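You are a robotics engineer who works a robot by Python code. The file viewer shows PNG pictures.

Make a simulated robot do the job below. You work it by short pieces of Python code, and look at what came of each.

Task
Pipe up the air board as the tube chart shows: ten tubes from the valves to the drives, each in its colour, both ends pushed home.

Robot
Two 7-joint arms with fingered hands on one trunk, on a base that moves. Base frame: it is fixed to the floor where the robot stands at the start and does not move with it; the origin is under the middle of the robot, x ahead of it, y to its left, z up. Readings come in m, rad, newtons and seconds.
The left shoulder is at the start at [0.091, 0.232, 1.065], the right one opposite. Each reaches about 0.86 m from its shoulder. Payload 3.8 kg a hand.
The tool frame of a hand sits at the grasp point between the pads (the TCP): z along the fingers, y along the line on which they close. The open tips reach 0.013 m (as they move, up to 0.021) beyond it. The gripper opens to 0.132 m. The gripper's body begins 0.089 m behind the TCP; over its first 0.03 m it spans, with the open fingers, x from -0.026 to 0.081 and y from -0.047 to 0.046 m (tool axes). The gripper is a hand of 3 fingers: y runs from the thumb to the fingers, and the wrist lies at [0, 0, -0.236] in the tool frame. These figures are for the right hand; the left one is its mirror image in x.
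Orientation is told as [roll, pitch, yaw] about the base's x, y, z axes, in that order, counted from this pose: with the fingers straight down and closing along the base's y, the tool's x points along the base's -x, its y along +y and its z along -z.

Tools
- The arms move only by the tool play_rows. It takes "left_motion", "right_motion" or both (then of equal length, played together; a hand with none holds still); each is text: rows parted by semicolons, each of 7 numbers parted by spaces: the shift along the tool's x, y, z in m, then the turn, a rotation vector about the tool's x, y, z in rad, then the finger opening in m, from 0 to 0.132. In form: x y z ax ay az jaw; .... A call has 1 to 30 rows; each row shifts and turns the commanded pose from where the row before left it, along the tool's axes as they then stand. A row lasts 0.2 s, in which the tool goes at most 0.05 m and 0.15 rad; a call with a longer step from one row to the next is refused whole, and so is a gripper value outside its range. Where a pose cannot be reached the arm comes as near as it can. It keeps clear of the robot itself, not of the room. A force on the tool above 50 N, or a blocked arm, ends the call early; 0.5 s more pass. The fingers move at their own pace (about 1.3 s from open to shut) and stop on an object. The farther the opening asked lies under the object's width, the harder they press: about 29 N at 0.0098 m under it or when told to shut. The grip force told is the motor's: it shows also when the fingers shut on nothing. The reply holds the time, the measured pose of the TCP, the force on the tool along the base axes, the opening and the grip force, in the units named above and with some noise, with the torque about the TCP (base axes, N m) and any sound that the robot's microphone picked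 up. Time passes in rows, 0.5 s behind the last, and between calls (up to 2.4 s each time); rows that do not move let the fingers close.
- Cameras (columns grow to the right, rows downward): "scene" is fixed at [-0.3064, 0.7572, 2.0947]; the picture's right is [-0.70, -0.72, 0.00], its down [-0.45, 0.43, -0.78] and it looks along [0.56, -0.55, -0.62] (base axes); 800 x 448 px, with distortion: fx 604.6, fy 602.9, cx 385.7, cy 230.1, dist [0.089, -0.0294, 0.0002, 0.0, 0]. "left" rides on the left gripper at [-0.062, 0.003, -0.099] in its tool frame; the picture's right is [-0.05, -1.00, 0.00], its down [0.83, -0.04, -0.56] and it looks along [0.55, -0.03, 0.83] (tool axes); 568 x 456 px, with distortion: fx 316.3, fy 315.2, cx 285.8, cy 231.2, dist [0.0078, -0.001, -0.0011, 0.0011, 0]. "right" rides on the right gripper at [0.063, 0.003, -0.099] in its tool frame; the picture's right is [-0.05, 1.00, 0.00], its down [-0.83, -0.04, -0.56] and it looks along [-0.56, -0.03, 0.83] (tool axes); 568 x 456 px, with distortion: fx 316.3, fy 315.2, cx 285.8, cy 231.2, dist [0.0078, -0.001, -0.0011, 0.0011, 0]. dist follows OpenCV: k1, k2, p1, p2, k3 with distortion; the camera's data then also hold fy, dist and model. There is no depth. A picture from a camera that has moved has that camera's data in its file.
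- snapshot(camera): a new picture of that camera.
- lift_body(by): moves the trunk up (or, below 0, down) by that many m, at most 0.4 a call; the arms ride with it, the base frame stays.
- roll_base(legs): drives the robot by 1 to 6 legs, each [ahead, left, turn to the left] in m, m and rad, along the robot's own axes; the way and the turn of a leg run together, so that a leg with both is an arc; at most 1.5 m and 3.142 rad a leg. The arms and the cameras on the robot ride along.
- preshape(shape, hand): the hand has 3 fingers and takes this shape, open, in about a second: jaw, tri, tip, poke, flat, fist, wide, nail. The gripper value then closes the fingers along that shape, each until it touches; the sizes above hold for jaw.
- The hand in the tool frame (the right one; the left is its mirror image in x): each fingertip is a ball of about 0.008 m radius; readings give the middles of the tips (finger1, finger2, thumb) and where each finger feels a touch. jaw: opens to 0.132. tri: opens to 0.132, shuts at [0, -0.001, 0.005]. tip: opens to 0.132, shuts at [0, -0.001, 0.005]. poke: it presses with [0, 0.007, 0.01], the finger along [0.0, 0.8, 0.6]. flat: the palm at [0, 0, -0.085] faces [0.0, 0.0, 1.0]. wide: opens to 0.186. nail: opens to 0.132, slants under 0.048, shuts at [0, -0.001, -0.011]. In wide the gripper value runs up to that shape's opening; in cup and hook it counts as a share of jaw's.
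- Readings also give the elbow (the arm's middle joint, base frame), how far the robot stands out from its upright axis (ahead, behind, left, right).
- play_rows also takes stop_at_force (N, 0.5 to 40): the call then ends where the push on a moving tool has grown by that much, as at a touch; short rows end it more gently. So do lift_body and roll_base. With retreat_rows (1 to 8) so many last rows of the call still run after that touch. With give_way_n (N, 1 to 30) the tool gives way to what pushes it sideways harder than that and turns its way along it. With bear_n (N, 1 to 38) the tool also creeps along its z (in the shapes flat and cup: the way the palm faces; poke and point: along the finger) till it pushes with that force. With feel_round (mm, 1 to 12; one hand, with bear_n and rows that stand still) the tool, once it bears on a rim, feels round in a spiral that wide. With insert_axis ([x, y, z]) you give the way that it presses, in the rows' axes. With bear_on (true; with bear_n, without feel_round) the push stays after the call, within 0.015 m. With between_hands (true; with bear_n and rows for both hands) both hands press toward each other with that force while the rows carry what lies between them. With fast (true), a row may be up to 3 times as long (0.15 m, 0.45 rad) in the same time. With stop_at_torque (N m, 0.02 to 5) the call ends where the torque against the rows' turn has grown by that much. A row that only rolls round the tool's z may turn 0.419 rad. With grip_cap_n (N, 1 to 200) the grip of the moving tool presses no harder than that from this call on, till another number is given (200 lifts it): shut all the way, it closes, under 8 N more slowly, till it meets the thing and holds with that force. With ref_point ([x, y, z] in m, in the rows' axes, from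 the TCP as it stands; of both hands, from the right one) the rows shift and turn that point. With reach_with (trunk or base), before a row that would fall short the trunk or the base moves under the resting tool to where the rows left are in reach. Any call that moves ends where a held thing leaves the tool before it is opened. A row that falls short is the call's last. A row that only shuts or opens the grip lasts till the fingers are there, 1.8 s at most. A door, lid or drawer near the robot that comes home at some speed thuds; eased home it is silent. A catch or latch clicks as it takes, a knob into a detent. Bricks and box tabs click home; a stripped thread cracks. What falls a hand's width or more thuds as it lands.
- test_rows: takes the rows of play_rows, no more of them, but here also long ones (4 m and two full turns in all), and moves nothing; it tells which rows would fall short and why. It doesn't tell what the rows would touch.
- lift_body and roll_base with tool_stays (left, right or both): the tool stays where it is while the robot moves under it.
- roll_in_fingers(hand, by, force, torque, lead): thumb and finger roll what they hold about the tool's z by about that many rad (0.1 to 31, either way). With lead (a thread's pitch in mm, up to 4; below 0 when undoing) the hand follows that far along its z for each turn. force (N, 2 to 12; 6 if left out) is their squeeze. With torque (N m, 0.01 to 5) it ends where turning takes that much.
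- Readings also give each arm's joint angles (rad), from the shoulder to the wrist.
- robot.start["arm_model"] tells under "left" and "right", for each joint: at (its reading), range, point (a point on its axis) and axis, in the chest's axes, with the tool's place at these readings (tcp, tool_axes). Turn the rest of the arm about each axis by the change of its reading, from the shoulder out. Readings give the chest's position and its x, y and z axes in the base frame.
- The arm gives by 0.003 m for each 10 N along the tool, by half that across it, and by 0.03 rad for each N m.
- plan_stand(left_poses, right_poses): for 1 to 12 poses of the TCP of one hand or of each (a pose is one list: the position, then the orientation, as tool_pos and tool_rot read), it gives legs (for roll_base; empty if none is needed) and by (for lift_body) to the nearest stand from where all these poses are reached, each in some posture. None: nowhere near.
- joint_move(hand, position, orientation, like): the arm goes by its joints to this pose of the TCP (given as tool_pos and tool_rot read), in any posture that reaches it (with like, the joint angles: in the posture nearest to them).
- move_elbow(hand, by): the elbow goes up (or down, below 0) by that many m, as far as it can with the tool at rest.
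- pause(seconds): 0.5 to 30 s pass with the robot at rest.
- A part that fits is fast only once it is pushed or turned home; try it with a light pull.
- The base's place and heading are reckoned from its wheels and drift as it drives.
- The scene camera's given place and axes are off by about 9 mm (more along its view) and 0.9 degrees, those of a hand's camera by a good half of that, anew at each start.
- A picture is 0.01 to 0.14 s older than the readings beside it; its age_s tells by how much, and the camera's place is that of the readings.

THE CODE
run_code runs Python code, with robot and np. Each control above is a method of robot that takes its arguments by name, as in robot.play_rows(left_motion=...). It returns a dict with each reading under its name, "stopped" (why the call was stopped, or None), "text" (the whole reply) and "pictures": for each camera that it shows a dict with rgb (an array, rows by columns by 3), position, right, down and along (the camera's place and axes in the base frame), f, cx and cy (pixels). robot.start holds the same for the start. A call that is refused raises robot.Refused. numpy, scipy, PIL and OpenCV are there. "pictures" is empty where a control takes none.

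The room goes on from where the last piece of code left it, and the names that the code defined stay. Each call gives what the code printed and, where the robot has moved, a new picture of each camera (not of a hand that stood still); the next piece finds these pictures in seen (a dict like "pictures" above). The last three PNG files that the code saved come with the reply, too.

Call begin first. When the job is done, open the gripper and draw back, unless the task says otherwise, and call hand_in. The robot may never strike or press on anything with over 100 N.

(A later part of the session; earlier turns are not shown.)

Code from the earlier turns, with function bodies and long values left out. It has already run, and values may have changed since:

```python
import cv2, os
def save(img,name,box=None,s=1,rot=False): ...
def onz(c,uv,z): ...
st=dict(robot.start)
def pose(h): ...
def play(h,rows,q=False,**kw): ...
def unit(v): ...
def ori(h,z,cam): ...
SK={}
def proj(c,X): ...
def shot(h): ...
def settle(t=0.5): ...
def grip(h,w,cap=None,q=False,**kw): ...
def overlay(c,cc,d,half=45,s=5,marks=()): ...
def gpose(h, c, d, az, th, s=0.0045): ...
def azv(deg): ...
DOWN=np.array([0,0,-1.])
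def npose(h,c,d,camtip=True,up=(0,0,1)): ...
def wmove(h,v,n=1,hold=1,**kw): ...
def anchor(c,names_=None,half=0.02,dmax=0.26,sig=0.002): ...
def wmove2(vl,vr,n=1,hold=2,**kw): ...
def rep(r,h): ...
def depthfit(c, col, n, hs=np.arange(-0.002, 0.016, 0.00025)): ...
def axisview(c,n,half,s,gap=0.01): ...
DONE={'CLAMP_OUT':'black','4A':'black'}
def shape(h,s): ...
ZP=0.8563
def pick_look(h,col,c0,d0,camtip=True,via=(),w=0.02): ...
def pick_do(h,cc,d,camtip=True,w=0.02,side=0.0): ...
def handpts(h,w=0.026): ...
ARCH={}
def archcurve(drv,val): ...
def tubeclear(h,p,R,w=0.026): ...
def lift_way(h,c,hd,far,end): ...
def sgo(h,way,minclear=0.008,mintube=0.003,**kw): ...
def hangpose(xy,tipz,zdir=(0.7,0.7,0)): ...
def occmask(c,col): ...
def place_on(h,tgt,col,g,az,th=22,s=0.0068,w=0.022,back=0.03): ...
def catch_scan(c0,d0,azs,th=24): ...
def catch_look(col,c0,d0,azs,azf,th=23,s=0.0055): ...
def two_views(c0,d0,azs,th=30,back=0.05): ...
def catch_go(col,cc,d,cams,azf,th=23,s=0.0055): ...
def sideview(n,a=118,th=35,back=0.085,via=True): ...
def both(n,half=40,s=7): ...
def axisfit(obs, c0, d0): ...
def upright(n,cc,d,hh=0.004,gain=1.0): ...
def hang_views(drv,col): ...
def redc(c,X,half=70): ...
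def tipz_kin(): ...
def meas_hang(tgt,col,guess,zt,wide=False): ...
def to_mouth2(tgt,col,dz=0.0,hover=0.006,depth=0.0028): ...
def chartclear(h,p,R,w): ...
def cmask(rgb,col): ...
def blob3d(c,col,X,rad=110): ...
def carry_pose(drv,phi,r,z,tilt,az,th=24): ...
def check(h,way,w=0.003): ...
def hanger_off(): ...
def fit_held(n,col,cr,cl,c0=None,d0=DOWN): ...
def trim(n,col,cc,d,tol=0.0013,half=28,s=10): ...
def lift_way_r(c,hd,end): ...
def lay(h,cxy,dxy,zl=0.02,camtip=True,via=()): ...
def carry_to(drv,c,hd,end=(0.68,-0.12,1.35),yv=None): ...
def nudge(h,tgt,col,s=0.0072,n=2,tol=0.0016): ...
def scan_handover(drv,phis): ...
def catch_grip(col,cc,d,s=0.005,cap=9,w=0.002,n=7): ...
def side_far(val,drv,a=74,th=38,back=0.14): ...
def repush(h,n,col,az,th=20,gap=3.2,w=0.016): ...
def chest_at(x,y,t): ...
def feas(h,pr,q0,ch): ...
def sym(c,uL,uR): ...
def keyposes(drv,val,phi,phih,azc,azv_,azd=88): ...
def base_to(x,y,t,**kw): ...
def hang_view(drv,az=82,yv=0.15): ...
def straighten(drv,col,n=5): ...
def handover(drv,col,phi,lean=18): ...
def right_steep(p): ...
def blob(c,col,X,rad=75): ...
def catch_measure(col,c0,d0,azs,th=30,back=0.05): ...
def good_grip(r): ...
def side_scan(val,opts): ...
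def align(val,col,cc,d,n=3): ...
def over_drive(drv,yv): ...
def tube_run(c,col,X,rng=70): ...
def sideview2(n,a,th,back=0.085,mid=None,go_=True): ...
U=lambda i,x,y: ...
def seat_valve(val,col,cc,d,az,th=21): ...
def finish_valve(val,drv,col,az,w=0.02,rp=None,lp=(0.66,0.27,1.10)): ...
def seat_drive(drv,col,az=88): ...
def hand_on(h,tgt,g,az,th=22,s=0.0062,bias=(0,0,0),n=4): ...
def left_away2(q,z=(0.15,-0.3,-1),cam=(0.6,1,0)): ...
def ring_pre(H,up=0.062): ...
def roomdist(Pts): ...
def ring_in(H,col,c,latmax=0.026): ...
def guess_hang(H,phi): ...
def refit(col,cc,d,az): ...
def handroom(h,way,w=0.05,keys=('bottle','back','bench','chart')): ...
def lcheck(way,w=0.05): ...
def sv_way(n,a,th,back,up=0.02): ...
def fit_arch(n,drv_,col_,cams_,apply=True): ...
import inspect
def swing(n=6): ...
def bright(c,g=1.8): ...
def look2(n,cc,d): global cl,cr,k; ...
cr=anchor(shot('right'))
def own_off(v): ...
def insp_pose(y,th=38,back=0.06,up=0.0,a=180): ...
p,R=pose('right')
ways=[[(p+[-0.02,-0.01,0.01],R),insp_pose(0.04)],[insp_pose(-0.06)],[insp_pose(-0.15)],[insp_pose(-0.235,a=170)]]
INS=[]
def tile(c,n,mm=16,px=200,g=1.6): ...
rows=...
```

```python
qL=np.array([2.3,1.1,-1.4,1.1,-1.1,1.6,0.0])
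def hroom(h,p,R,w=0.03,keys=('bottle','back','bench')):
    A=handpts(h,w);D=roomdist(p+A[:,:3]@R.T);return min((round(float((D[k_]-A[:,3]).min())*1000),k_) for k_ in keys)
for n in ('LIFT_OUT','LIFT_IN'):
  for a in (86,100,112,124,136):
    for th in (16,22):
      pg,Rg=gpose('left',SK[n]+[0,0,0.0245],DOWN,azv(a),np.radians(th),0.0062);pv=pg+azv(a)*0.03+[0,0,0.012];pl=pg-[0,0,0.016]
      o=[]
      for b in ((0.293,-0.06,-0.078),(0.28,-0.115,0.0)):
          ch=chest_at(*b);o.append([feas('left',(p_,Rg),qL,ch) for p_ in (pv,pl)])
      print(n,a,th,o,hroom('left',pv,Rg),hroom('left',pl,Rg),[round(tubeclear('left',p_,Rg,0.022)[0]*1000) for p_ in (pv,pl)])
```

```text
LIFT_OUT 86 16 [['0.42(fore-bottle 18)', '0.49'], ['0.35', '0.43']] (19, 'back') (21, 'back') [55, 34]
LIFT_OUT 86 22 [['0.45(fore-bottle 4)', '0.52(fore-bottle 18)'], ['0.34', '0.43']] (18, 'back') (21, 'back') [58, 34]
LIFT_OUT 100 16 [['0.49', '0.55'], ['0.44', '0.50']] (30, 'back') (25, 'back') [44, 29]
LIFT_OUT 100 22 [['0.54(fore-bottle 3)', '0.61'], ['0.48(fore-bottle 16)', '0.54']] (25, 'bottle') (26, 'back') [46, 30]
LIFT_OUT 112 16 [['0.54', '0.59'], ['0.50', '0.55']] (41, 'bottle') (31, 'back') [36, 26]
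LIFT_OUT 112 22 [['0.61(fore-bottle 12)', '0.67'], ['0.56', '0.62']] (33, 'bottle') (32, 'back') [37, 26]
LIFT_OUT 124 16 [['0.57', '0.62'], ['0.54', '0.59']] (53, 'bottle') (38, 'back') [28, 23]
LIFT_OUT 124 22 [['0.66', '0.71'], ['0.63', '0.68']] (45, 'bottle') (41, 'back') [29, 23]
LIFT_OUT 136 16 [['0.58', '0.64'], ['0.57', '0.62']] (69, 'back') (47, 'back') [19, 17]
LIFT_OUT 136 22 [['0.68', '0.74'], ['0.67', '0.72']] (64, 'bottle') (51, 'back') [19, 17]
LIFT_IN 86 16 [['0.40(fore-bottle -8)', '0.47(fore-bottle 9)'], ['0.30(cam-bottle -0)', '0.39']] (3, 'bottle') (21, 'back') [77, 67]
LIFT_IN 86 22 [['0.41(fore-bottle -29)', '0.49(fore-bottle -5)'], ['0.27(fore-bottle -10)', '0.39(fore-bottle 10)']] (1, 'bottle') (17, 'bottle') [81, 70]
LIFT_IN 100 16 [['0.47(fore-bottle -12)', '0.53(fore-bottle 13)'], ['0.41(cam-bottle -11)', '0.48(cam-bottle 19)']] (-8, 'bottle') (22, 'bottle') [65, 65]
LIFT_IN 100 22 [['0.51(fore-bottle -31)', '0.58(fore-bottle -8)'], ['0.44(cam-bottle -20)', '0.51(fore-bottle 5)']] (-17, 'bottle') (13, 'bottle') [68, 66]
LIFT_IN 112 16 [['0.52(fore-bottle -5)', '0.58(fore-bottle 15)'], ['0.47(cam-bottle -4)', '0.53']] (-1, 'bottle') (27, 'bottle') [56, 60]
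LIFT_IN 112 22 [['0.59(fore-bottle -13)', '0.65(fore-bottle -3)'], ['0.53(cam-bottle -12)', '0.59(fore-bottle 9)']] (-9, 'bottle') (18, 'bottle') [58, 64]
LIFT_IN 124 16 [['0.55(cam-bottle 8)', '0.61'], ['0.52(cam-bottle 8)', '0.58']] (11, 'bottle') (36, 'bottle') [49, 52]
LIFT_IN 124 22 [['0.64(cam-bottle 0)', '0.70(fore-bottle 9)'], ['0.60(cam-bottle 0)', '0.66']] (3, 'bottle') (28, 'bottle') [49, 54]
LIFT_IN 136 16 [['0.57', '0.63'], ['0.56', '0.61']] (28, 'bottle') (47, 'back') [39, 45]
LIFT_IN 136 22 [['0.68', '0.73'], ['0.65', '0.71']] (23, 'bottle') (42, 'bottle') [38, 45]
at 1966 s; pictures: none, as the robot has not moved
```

```python
A3=archcurve('LIFT_OUT','3B');print(A3[:,2].max())
def vscan(n,azs,th=22):
    for a in azs:
        o=[tubeclear('right',*gpose('right',SK[n]+[0,0,z],DOWN,azv(a),np.radians(th),0.005),0.004) for z in (0.038,0.011)]
        pg,Rg=gpose('right',SK[n]+[0,0,0.03],DOWN,azv(a),np.radians(th-6),0.005)
        print(' ',n,a,[(round(x[0]*1000),x[1]) for x in o],feas('right',(pg,Rg),np.array([2.4,0.4,-1.4,1.5,1.4,-1.45,-0.2]),chest_at(0.293,-0.06,-0.078)))
vscan('3B',range(150,260,15))
ARCH['3B']=A3;vscan('3A',range(150,260,15));ARCH.pop('3B');
```

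```text
1.0274614967330489
  3B 150 [(29, '4A at z0.95 toolz -12'), (27, '4A at z0.93 toolz -24')] 0.42
  3B 165 [(22, '4A at z0.96 toolz -31'), (18, '4A at z0.94 toolz -31')] 0.46
  3B 180 [(12, '4A at z0.96 toolz -38'), (7, '4A at z0.95 toolz -45')] 0.51
  3B 195 [(1, '4A at z0.98 toolz -45'), (-5, '4A at z0.95 toolz -45')] 0.54
  3B 210 [(-4, '4A at z0.98 toolz -45'), (-8, '4A at z0.95 toolz -45')] 0.58
  3B 225 [(2, '4A at z0.99 toolz -56'), (-4, '4A at z0.97 toolz -68')] 0.60
  3B 240 [(9, '4A at z1.00 toolz -68'), (-2, '4A at z1.00 toolz -112')] 0.60
  3B 255 [(9, '4B at z1.00 toolz -107'), (-6, '4A at z1.00 toolz -112')] 0.57
  3A 150 [(-1, '2B at z0.98 toolz -47'), (-2, '2B at z0.95 toolz -47')] 0.41
  3A 165 [(0, '2B at z0.99 toolz -47'), (2, '2B at z0.96 toolz -47')] 0.46
  3A 180 [(3, '3B at z0.96 toolz -24'), (2, '3B at z0.94 toolz -31')] 0.50
  3A 195 [(-4, '3B at z0.96 toolz -24'), (-7, '3B at z0.94 toolz -31')] 0.54
  3A 210 [(-10, '3B at z0.96 toolz -24'), (-9, '3B at z0.95 toolz -38')] 0.57
  3A 225 [(-6, '3B at z0.97 toolz -31'), (-1, '3B at z0.96 toolz -56')] 0.59
  3A 240 [(1, '3B at z0.97 toolz -31'), (3, '3B at z0.97 toolz -68')] 0.59
  3A 255 [(8, '3B at z0.98 toolz -31'), (6, '3B at z0.98 toolz -79')] 0.57
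at 1966 s; pictures: none, as the robot has not moved
```

```python
p,R=pose('right')
way=[(p+[-0.02,0.03,0.04],R),(np.array([0.68,-0.10,1.04]),ori('right',[0.1,0,-1],azv(175)))];check('right',way,0.05)
sgo('right',way,jaw=0.05,dp=0.025)
base_to(0.215,-0.055,-0.08);settle()
cr=shot('right');cs=shot('scene')
print(pose('right')[0]);save(cr['rgb'],'a.png')
```

```text
track right margin 0.12 err 0.0000 clear 0.110 cam-shelf [ 2.51  0.87 -1.24  1.88  2.03 -1.69  0.06] [ 0.63 -0.39  1.22]
 chart (np.float64(0.0702),) tubes (np.float64(0.03619148197004866), '4B at z0.95 toolz 5') every row is in reach
base [0.2182, -0.0529, -0.076] None  []
Traceback (most recent call last):
  File "code281", line 5, in <module>
    cr=shot('right');cs=shot('scene')
                        ~~~~^^^^^^^^^
  File "code14", line 12, in shot
    c=corr(snap(h),h); c['tp'],c['tR']=pose(h); return c
  File "code13", line 45, in corr
    x=MC[h] if x is None else x
      ~~^^^
KeyError: 'scene'
at 1970 s; pictures: scene, right, left
```

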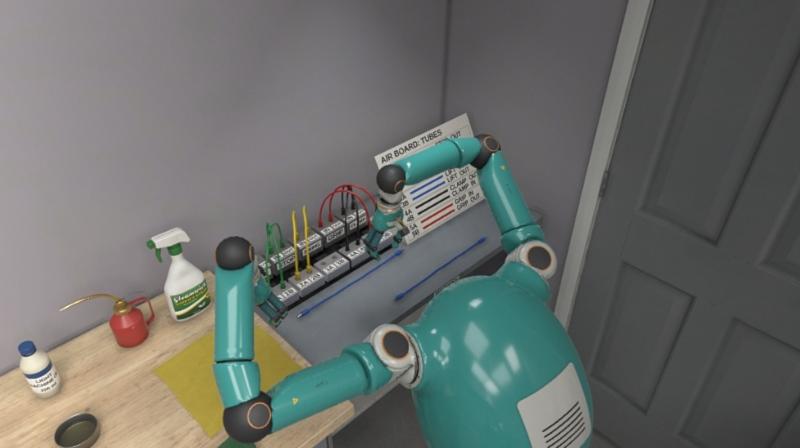

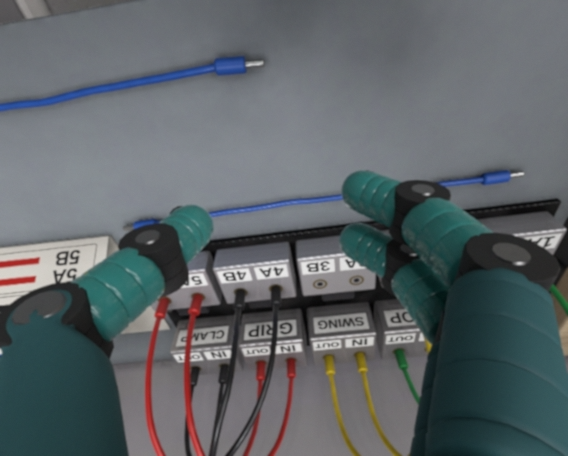

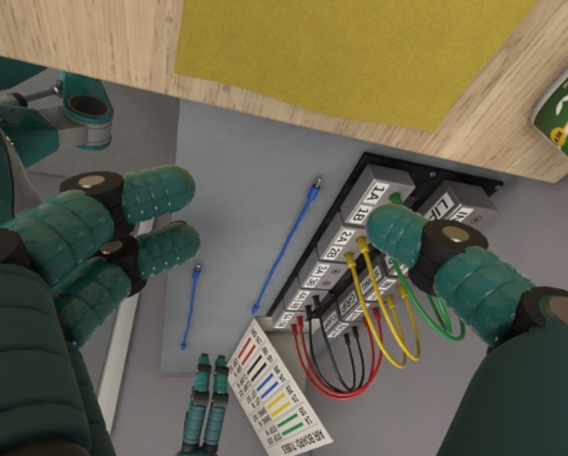

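```python
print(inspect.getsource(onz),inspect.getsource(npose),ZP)
B2=onz(cr,(230,66),ZP);B2t=onz(cr,(262,63),ZP);B1=onz(cr,(496,177),ZP);B1t=onz(cr,(523,174),ZP);print(B2,unit(B2t-B2),B1,unit(B1t-B1))
pg,Rg=npose('right',B2,unit(B2t-B2),True)
via=[(np.array([0.60,-0.13,1.02]),ori('right',[0,0,-1],azv(135)))]
check('right',via+[(pg+[0,0,0.055],Rg),(pg+[0,0,0.009],Rg)],0.04)
```

```text
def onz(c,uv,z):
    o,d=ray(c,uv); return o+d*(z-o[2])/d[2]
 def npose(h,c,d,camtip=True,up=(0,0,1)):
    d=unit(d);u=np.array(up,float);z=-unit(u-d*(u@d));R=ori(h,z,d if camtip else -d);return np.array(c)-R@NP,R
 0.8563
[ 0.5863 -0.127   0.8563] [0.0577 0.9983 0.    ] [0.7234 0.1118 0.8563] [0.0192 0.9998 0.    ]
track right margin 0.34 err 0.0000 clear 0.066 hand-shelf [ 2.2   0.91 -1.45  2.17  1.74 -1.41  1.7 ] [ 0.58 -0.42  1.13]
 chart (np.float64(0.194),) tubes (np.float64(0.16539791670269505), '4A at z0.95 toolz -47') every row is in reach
at 1970 s; pictures: scene
```

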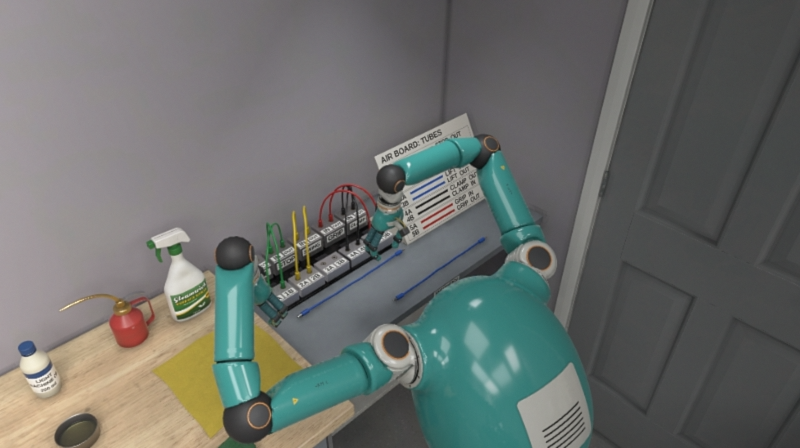

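```python
drv,val,col='LIFT_OUT','3B','blue'
cc,d=pick_look('right',col,B2,unit(B2t-B2),via=via)
```

```text
plug [ 0.5855 -0.1271  0.8564] [ 0.5854 -0.1281  0.8564] [ 0.026   0.9997 -0.    ] 0.13 0.15
at 1978 s; pictures: scene, right, a.png
```

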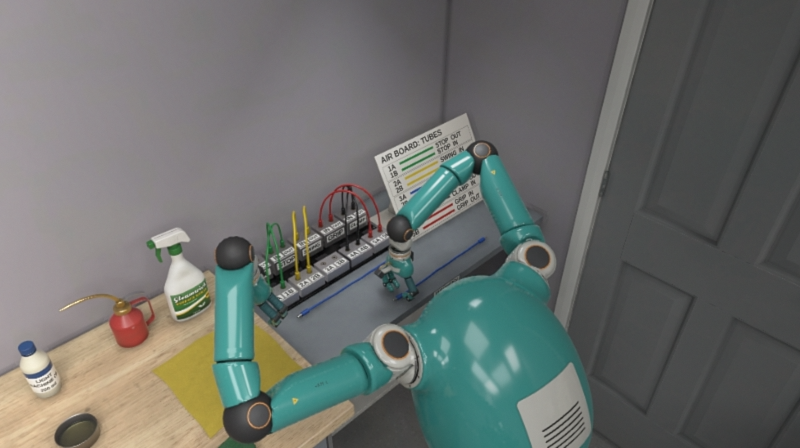

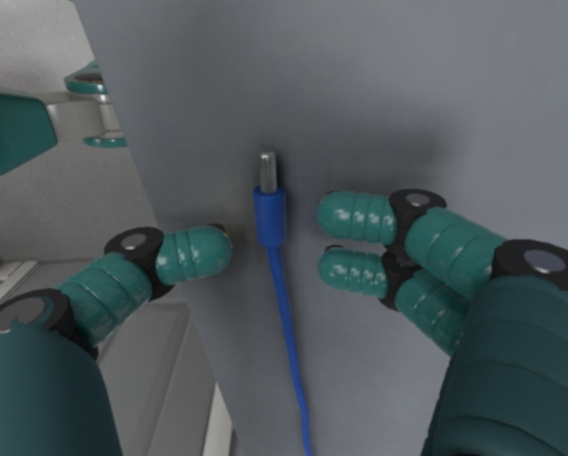

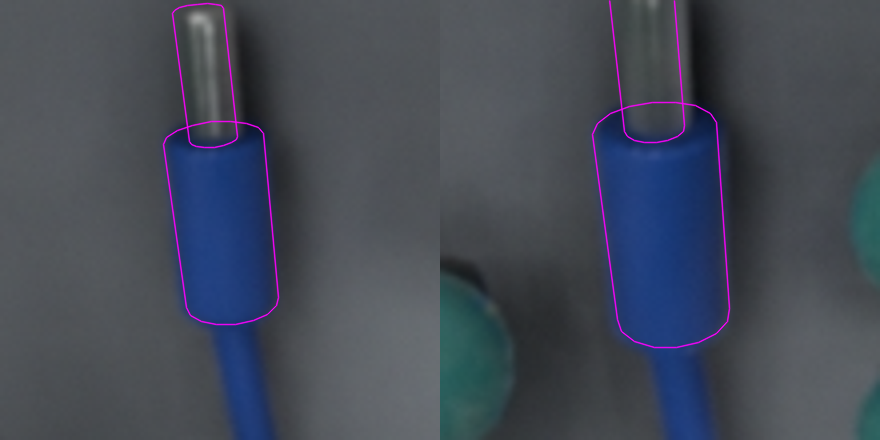

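```python
d=unit(np.array([0.07,1,0]))
pick_do('right',cc,d,w=0.02,side=0)
```

```text
down [ 0.5866 -0.1291  0.8474] [ 0.1674 -0.9335  2.4827] [1.5, 0.2, 1.5]
  p [ 0.586  -0.1277  0.8692] F [0.07, -0.2, 0.06] w 0.0076 g 6.1   [[0.0101, 0.0046, -0.0111], [-0.0079, 0.0059, -0.0105], [0.0014, -0.0071, -0.011]]
   tips [[0.012, 0.0106, -0.011], [-0.0121, 0.0118, -0.0107], [0.0005, -0.0137, -0.0117]]
at 1988 s; pictures: scene, right, b.png
```

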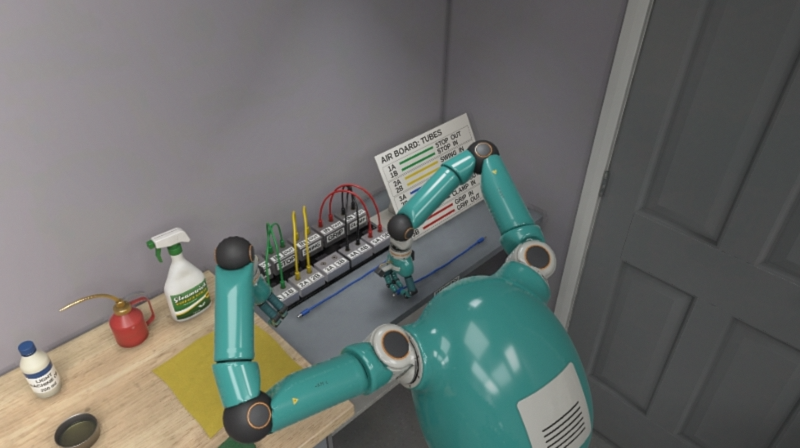

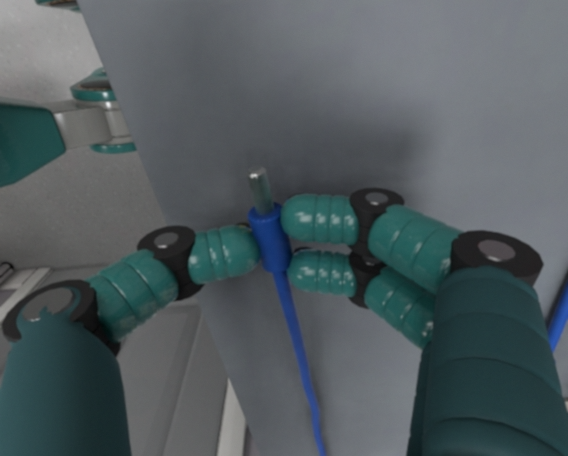

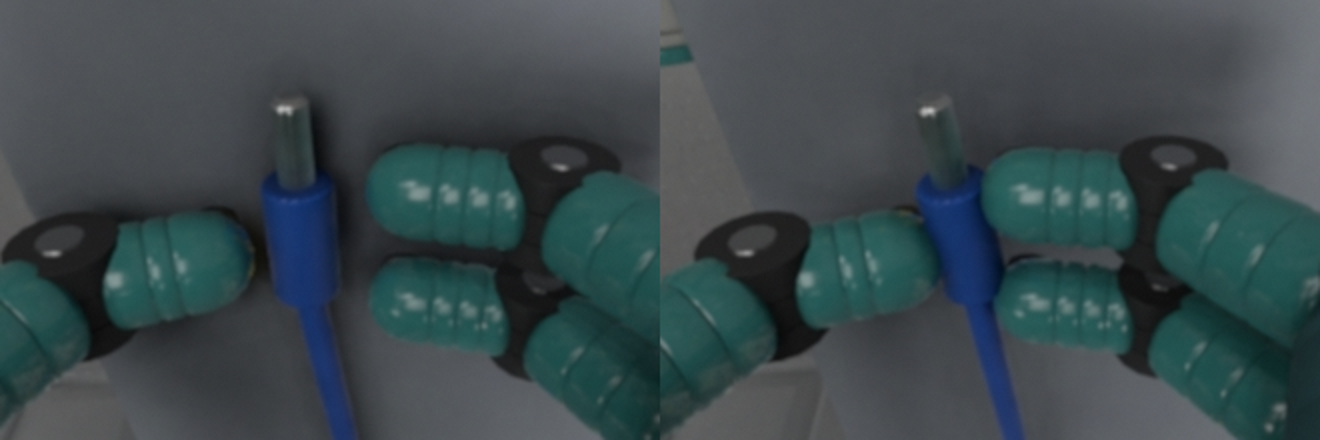

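```python
way=lift_way('right',cc,d,None,[0.65,-0.08,1.35]);check('right',way,0.008)
r=sgo('right',way,dp=0.02,da=0.1);settle(1);rep(r,'right')
```

```text
track right margin 0.25 err 0.0001 clear 0.103 hand-shelf [ 2.27  1.24 -0.66  2.07  1.37 -0.83  2.39] [ 0.5  -0.51  1.18]
 chart (np.float64(0.2044),) tubes (np.float64(0.17718042038386697), '4B at z0.97 toolz -47') every row is in reach
  p [ 0.6594 -0.0729  1.3494] F [0.7, 0.2, -0.4] w 0.0076 g 6.5   [[0.0117, 0.0046, -0.0092], [-0.008, 0.0055, -0.0105], [0.0007, -0.0068, -0.0104]]
at 1995 s; pictures: scene, right
```

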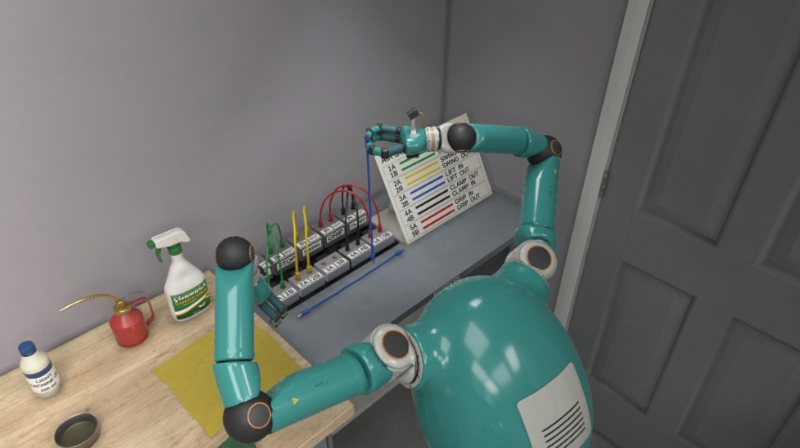

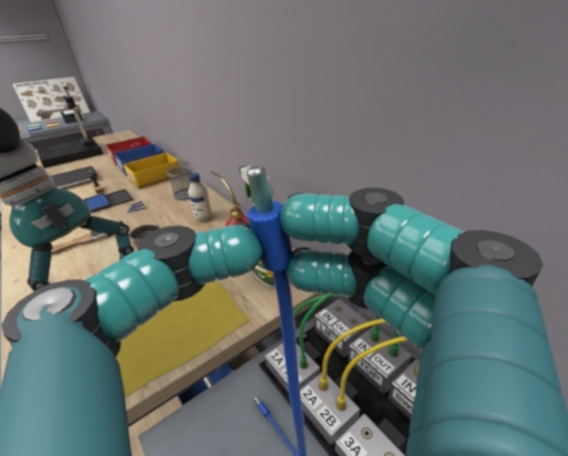

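```python
base_to(0.293,-0.06,-0.078);settle();print(pose('right')[0],pose('left')[0])
S_=SK[drv]
way=[hangpose([0.735,0.05],0.95),hangpose([0.75,0.17],0.95),hangpose([0.81,0.215],0.95),hangpose([0.88,0.20],0.95),hangpose([0.94,0.15],0.945),hangpose(S_[:2],S_[2]+0.013)]
check('right',way,0.008)
```

```text
base [0.2953, -0.0624, -0.08] None  []
[ 0.7335 -0.0808  1.3488] [0.6605 0.2969 1.1005]
track right margin 0.29 err 0.0001 clear 0.117 hand-back [ 2.19  0.21 -0.38  1.13  0.66 -0.9   1.87] [ 0.68 -0.23  1.1 ]
 chart (np.float64(0.2896),) tubes (np.float64(0.20200530612916487), '2A at z1.05 toolz -130') every row is in reach
at 1998 s; pictures: scene, right, left
```

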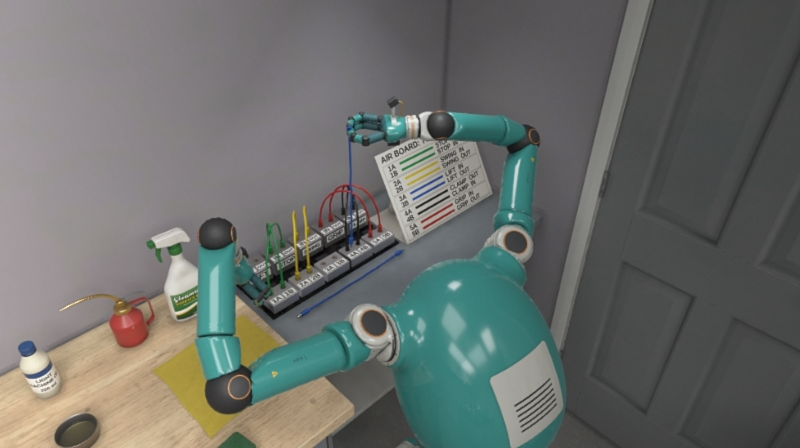

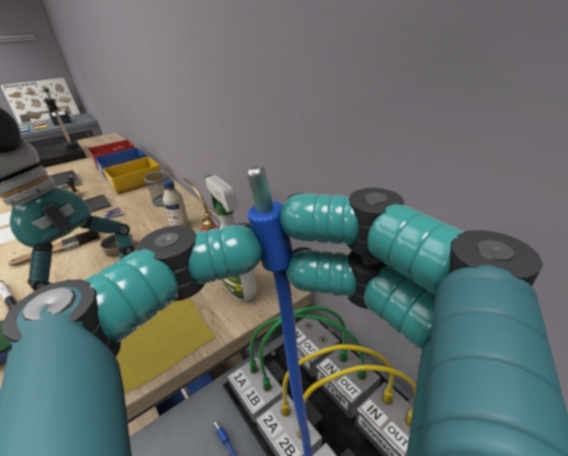

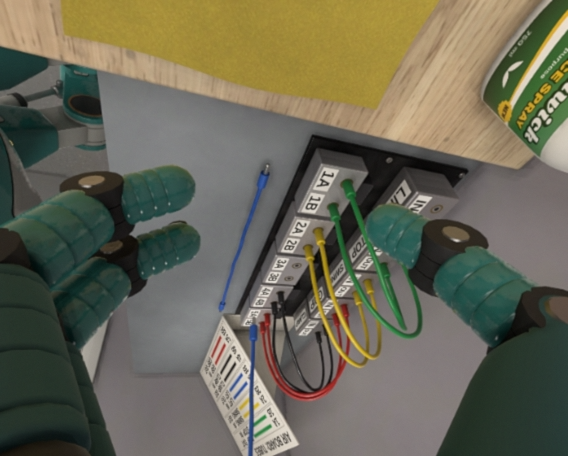

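```python
r=sgo('right',way,dp=0.018,da=0.08);settle(1);rep(r,'right')
print(st['left_grip_width'])
def lview(n,a,th,back,up):
    pg,Rg=gpose('left',SK[n]+[0,0,0.038],DOWN,azv(a),np.radians(th));return pg+azv(a)*back+[0,0,up],Rg
for a,th in ((122,16),(130,18),(136,18)):
    pv,Rv=lview(drv,a,th,0.04,0.008)
    wl=[(np.array([0.76,0.235,1.08]),ori('left',[0.2,-0.2,-1],azv(125))),(np.array([0.86,0.19,1.06]),Rv),(pv+[-0.01,0.012,0.04],Rv),(pv,Rv)]
    print(a,th,end=' ');lcheck(wl,0.03)
```

```text
p [0.9555 0.1206 1.3163] F [0.1, 0.7, -0.6] w 0.0078 g 6.2   [[0.0113, 0.0037, -0.0106], [-0.0079, 0.0058, -0.0084], [0.0005, -0.0075, -0.0097]]
0.0599
122 16 m 0.18 e 0.000 arm 0.032 fore-bottle hand (0.039, 'bottle') tubes 0.019 every row is in reach
130 18 m 0.18 e 0.000 arm 0.040 fore-bottle hand (0.048, 'bottle') tubes 0.012 every row is in reach
136 18 m 0.18 e 0.000 arm 0.050 fore-bottle hand (0.053, 'bottle') tubes 0.007 every row is in reach
at 2009 s; pictures: scene, right
```

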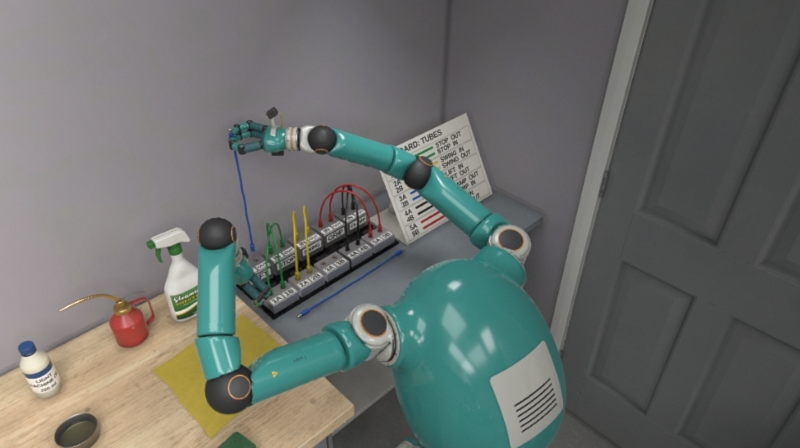

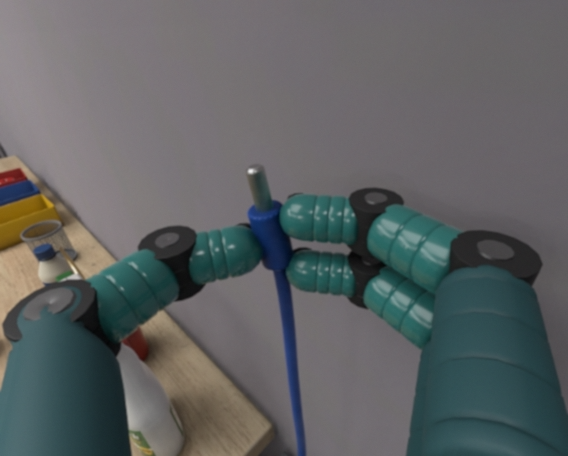

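```python
shape('left','jaw');grip('left',0.03,q=True)
az=122;pv,Rv=lview(drv,az,17,0.04,0.008)
wl=[(np.array([0.76,0.235,1.08]),ori('left',[0.2,-0.2,-1],azv(125))),(np.array([0.86,0.19,1.06]),Rv),(pv+[-0.01,0.012,0.04],Rv),(pv,Rv)]
lcheck(wl,0.03);sgo('left',wl,jaw=0.03,minclear=0.02,dp=0.025);settle(2)
c,cc,d,e=meas_hang(drv,col,SK[drv],tipz_kin(),True);t=cc+d*0.026-SK[drv];print(np.round(t*1000,1),d,e,c['anch'])
save(overlay(c,cc,d,65,6,[SK[drv]]),'a.png')
```

```text
m 0.18 e 0.000 arm 0.030 fore-bottle hand (0.038, 'bottle') tubes 0.019 every row is in reach
[12.4 -8.8 11.9] [-0.0007  0.0024 -1.    ] 0.06415892049004782 2 rings dl=[ 3.8 -2.9 -1.3] mm res 0.19 px
at 2019 s; pictures: scene, left, a.png
```

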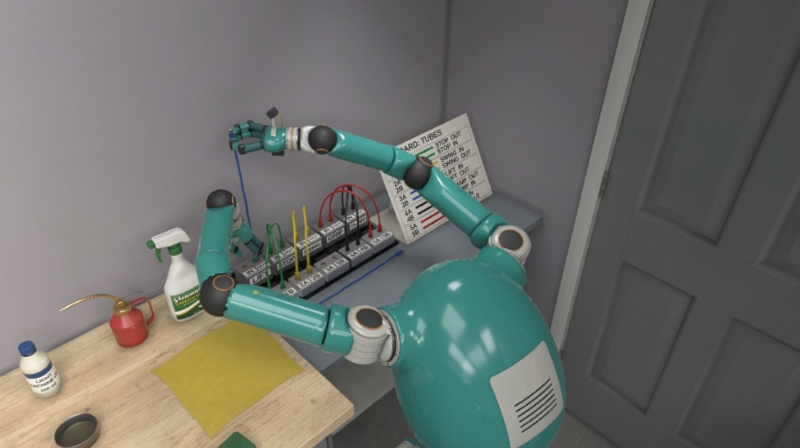

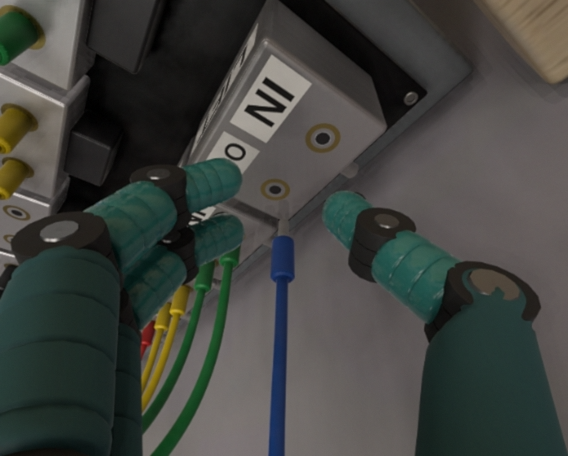

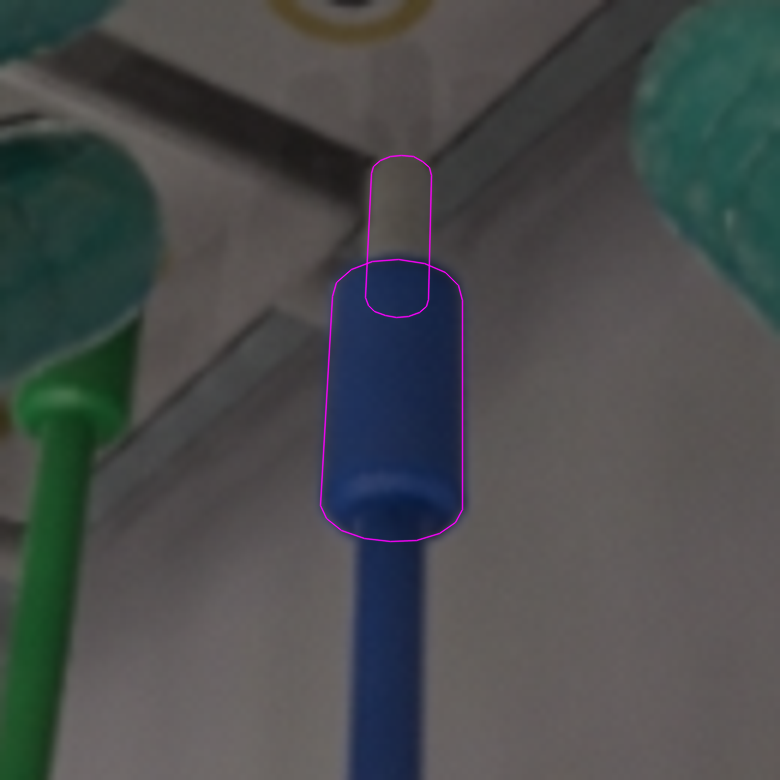

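```python
def centre(t,n=3,hover=0.005):
    for it in range(n):
        wmove('right',np.array([0,0,hover])-t,max(2,int(np.linalg.norm(t[:2])/0.002)),1);settle(4)
        c,cc,d,e=meas_hang(drv,col,SK[drv],tipz_kin());t=cc+d*0.026-SK[drv];print(np.round(t*1000,1),d,'%.2f'%e,c['anch'])
        if np.linalg.norm(t[:2])<0.0014: break
    return t,overlay(c,cc,d,55,4,[SK[drv]])
def lower(t,im0,depth=0.0015):
    wmove('right',[-t[0],-t[1],-(tipz_kin()-SK[drv][2]+depth)],5,2);settle()
    c,cc,d,e=meas_hang(drv,col,SK[drv],SK[drv][2]);t=cc+d*0.026-SK[drv]
    g,c2,d2=depthfit(c,col,drv);print(' down: tip if on top',np.round(t*1000,1),'gap if in mouth %.1f'%g,d2,'kin %.4f'%(tipz_kin()-SK[drv][2]))
    save(np.hstack([im0,overlay(c,cc,d,55,4,[SK[drv]]),overlay(c,c2,d2,55,4,[SK[drv]])]),'a.png')
t,im0=centre(t)
if np.linalg.norm(t[:2])<0.002: lower(t,im0)
else: save(im0,'a.png')
```

```text
[ 0.5 -0.6  7.1] [-0.0018  0.0048 -1.    ] 0.07 2 rings dl=[ 3.1 -2.2  0.2] mm res 0.13 px
 down: tip if on top [-0.7 -0.2 -0. ] gap if in mouth 13.9 [ 0.0279  0.0526 -0.9982] kin -0.0029
at 2026 s; pictures: scene, right, a.png
```

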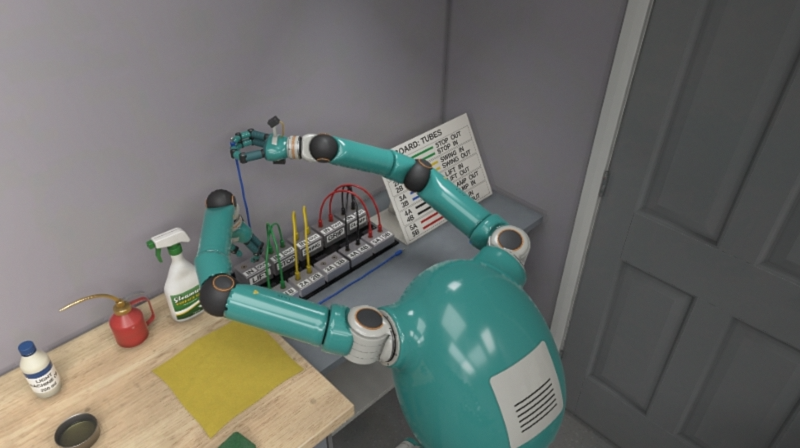

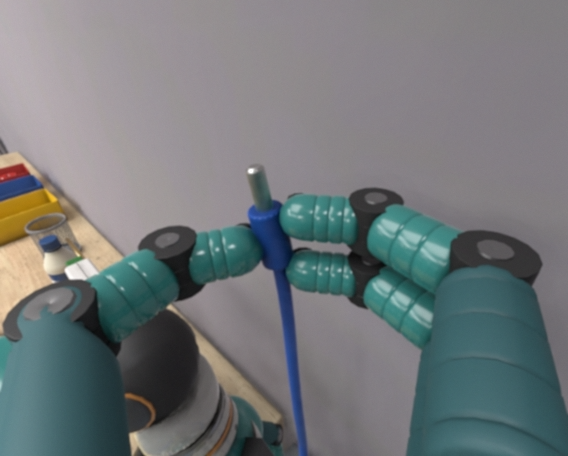

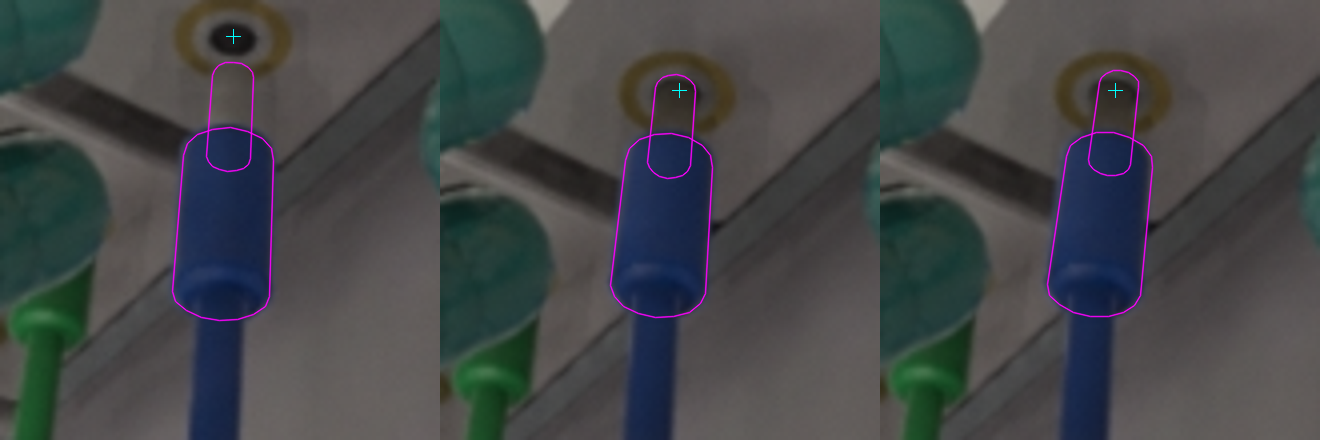

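```python
wmove('right',[0,0,0.0015],2,2);settle();c=anchor(shot('left'));print(depthfit(c,col,drv),tipz_kin()-SK[drv][2])
c0=SK[drv]+[0,0,0.0134+0.011];pg,Rg=gpose('left',c0,DOWN,azv(az),np.radians(22),0.0062)
lcheck([(pg+azv(az)*0.03+[0,0,0.006],Rg),(pg,Rg),(pg-[0,0,0.022],Rg)],0.022)
im,g=place_on('left',drv,col,13.4,az,s=0.0062)
c=hand_on('left',drv,13.4,az)
save(np.hstack([axisview(bright(c),drv,55,6,0.0134)]),'a.png')
```

```text
(np.float64(14.20334750313323), array([0.9469, 0.1103, 0.9365]), array([ 0.016 ,  0.0558, -0.9983])) -0.0028091561390531927
m 0.71 e 0.000 arm 0.027 fore-bottle hand (0.041, 'back') tubes 0.024 every row is in reach
 hand error [2.2 2.9 0.3] gap 14.5 [-0.0005  0.0821 -0.9966] 1 rings dl=[ 2.5 -1.5  1.6] mm res 0.04 px
 hand error [2.2 2.9 0.3] 1 rings dl=[ 2.5 -1.5  1.6] mm res 0.04 px
 hand error [-2.3 -1.1  0.2] 1 rings dl=[ 1.8 -2.1  1.6] mm res 0.04 px
 hand error [ 1.2 -0.5 -0.5] 1 rings dl=[ 3.2 -2.3  2.3] mm res 0.02 px
at 2036 s; pictures: scene, left, a.png
```

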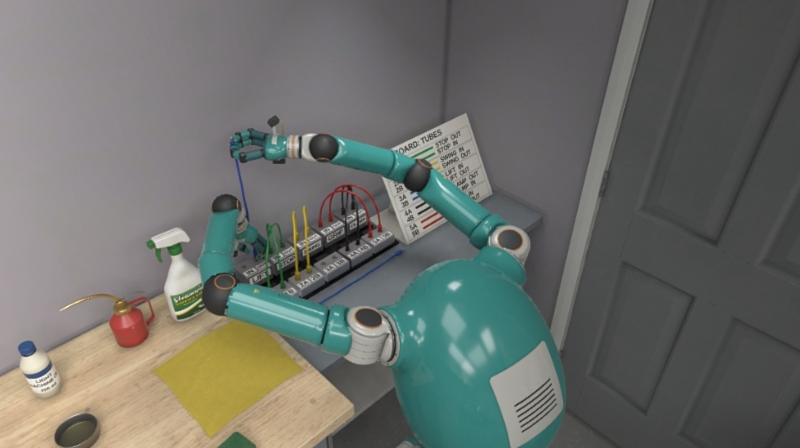

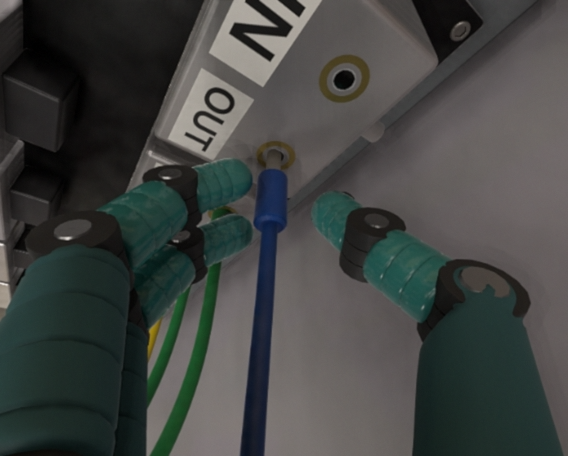

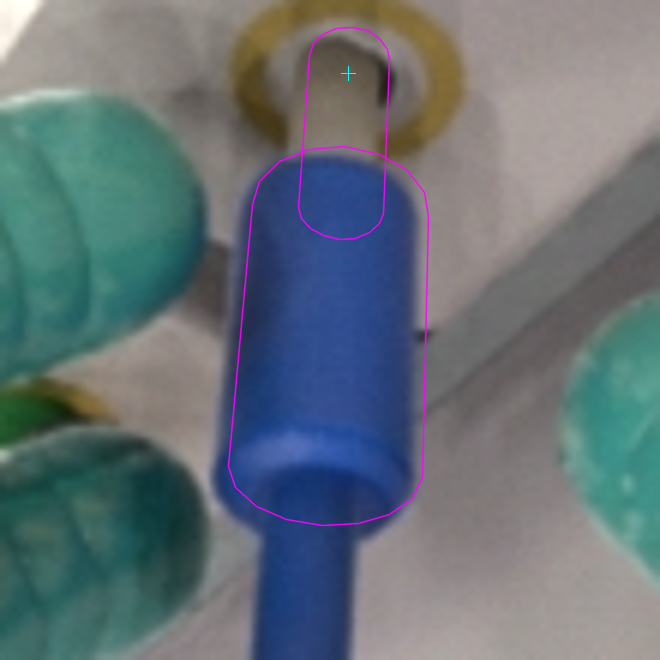

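```python
wmove('right',[0,0,0.001],1,2);settle();print(tipz_kin()-SK[drv][2])
sn=seat_drive(drv,col,az);print(sn)
```

```text
-0.0005096694278944325
  p [0.9466 0.116  0.9434] F [0.14, 0.23, 0.07] w 0.0027 g 8.9   [[-0.0069, 0.0057, 0.0054], [0.0063, 0.0047, 0.0036], [-0.0013, -0.0029, 0.0032]]
 gripped gap 16.8 [ 0.0091  0.0038 -1.    ]
 push -2:1N, -3:5N, -4:9N, -5:11N, -7:13N, -13:7N, -14:10N, -15:13N, -16:16N, -17:20N | side [-1.3  2.5] w 3.5
False
at 2050 s; pictures: scene, right, left, b.png
```

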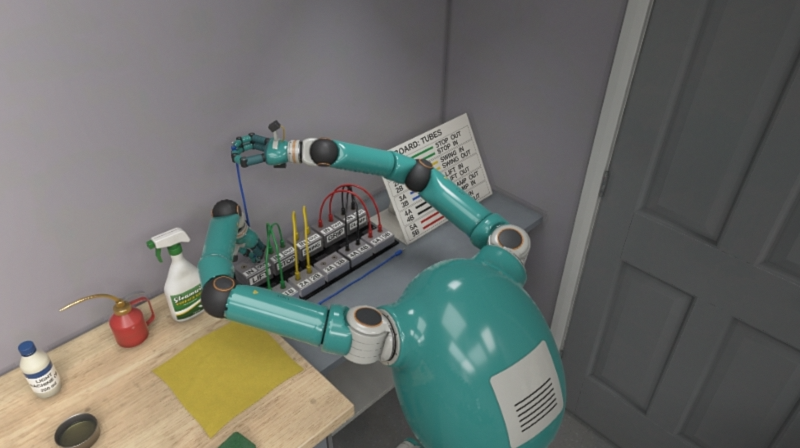

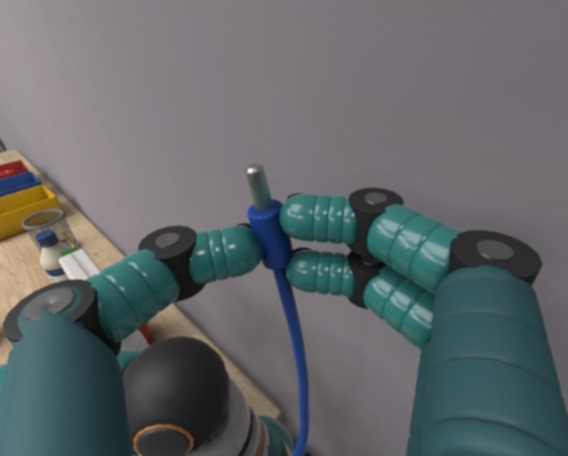

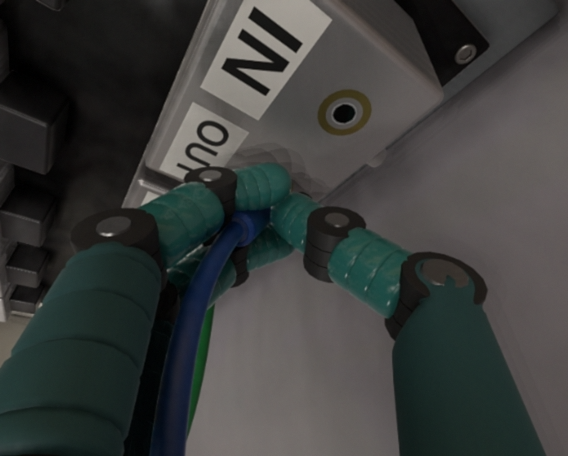

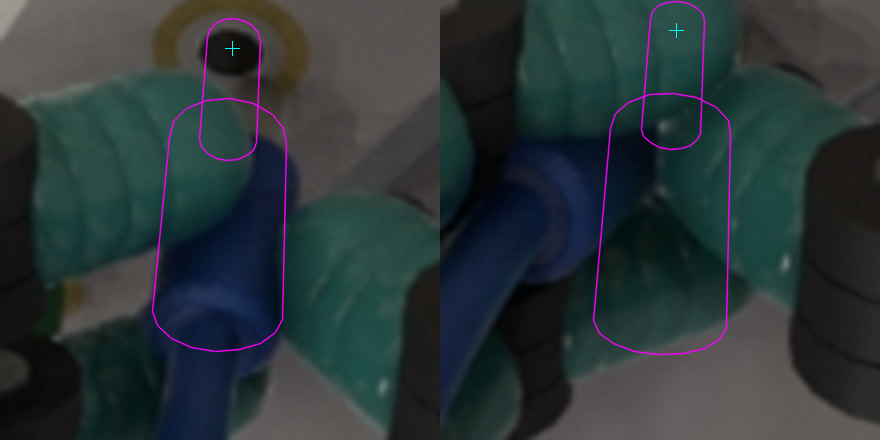

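```python
print(pose('left')[0],tipz_kin()-SK[drv][2])
wmove2([0,0,0.014],[0,0,0.022],4,1)
play('left',[[0,0,0,0,0,0,w] for w in (0.008,0.014,0.022,0.03,0.03)],q=True);settle(1)
a=shot('left');print(tipz_kin()-SK[drv][2]);rep(st,'right')
```

```text
[0.9457 0.1195 0.9284] -0.013844310287831507
0.0016805698217211562
  p [0.9426 0.1278 1.305 ] F [0.0, 0.2, -0.7] w 0.0077 g 6.3   None
at 2056 s; pictures: scene, right, left
```

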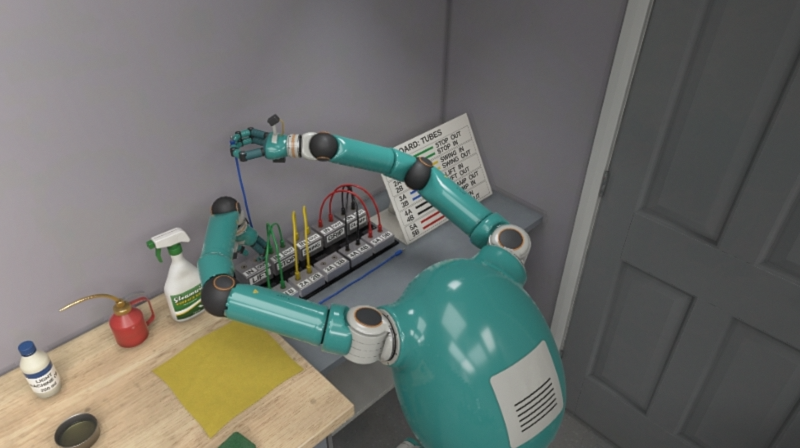

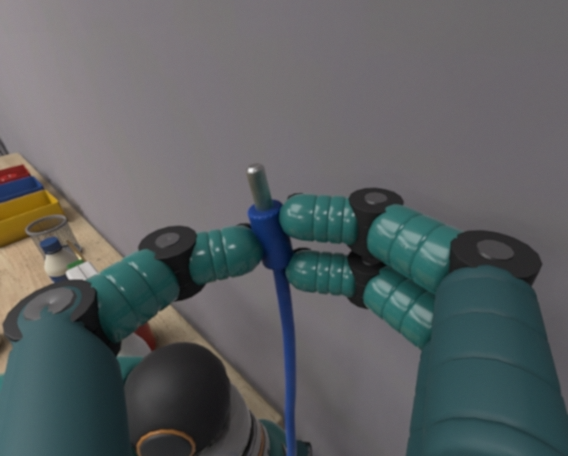

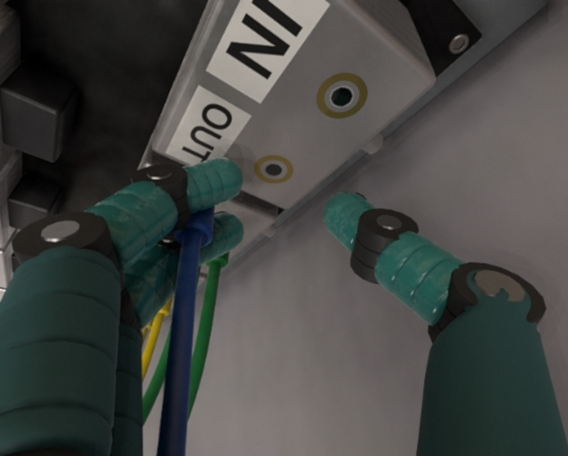

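```python
ims=[]
for i in range(3):
    r=wmove('right',[0,0,0.007],2,3);print(r['right_mean force'],r['right_grip_width'],r.get('left_touch'),tipz_kin()-SK[drv][2])
    ims.append(shot('left')['rgb'][100:400,120:400])
    if r['right_mean force'][2]<-1.8: break
save(np.hstack(ims),'a.png',None,1.5)
```

```text
[0.07, -0.08, -3.12] 0.0061 [[-0.007, 0.0304, -0.0026], [0.006, 0.032, -0.0052], None] 0.0074857030483407305
at 2060 s; pictures: scene, right, a.png
```

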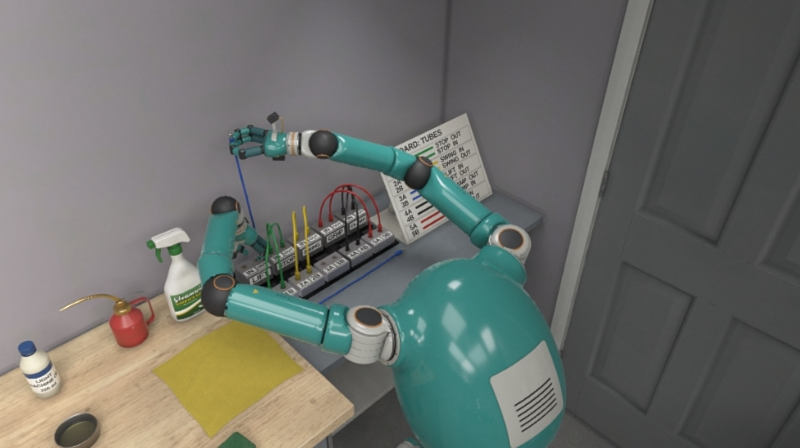

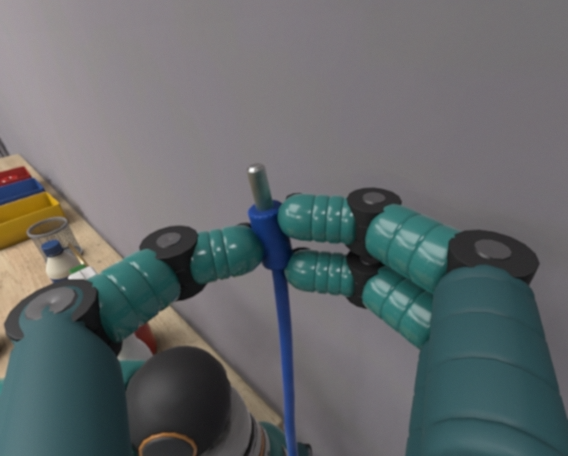

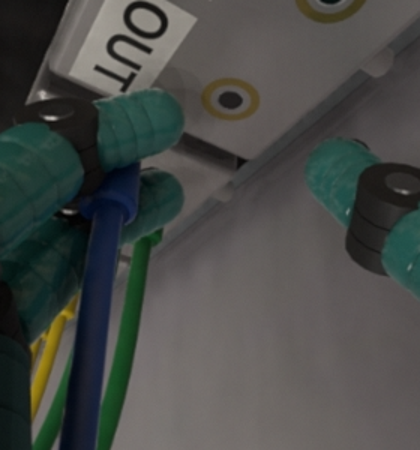

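```python
r=wmove('right',[0,0,-0.006],2,3);print(r['right_mean force'],r['right_grip_width'],r.get('right_touch'),r.get('left_touch'),r['left_fingertips'],tipz_kin()-SK[drv][2])
c=anchor(shot('left'));print(c['anch'],pose('left')[0])
im=cv2.resize(bright(c,2.0)['rgb'][140:320,130:310],None,fx=4,fy=4,interpolation=cv2.INTER_CUBIC);save(im,'a.png')
```

```text
[0.11, 0.08, -0.69] 0.0061 [[0.0111, 0.0034, -0.0086], [-0.0086, 0.0065, -0.01], [0.0018, -0.0071, -0.0095]] [[-0.0061, 0.0305, -0.0019], [0.0059, 0.0303, -0.0053], None] [[-0.0116, 0.0236, 0.0049], [0.0127, 0.022, 0.005], [0.0001, -0.025, 0.0041]] 0.001395259807588034
2 rings dl=[ 2.7 -3.4 -0.8] mm res 0.19 px [0.946  0.1203 0.9384]
at 2062 s; pictures: scene, right, a.png
```

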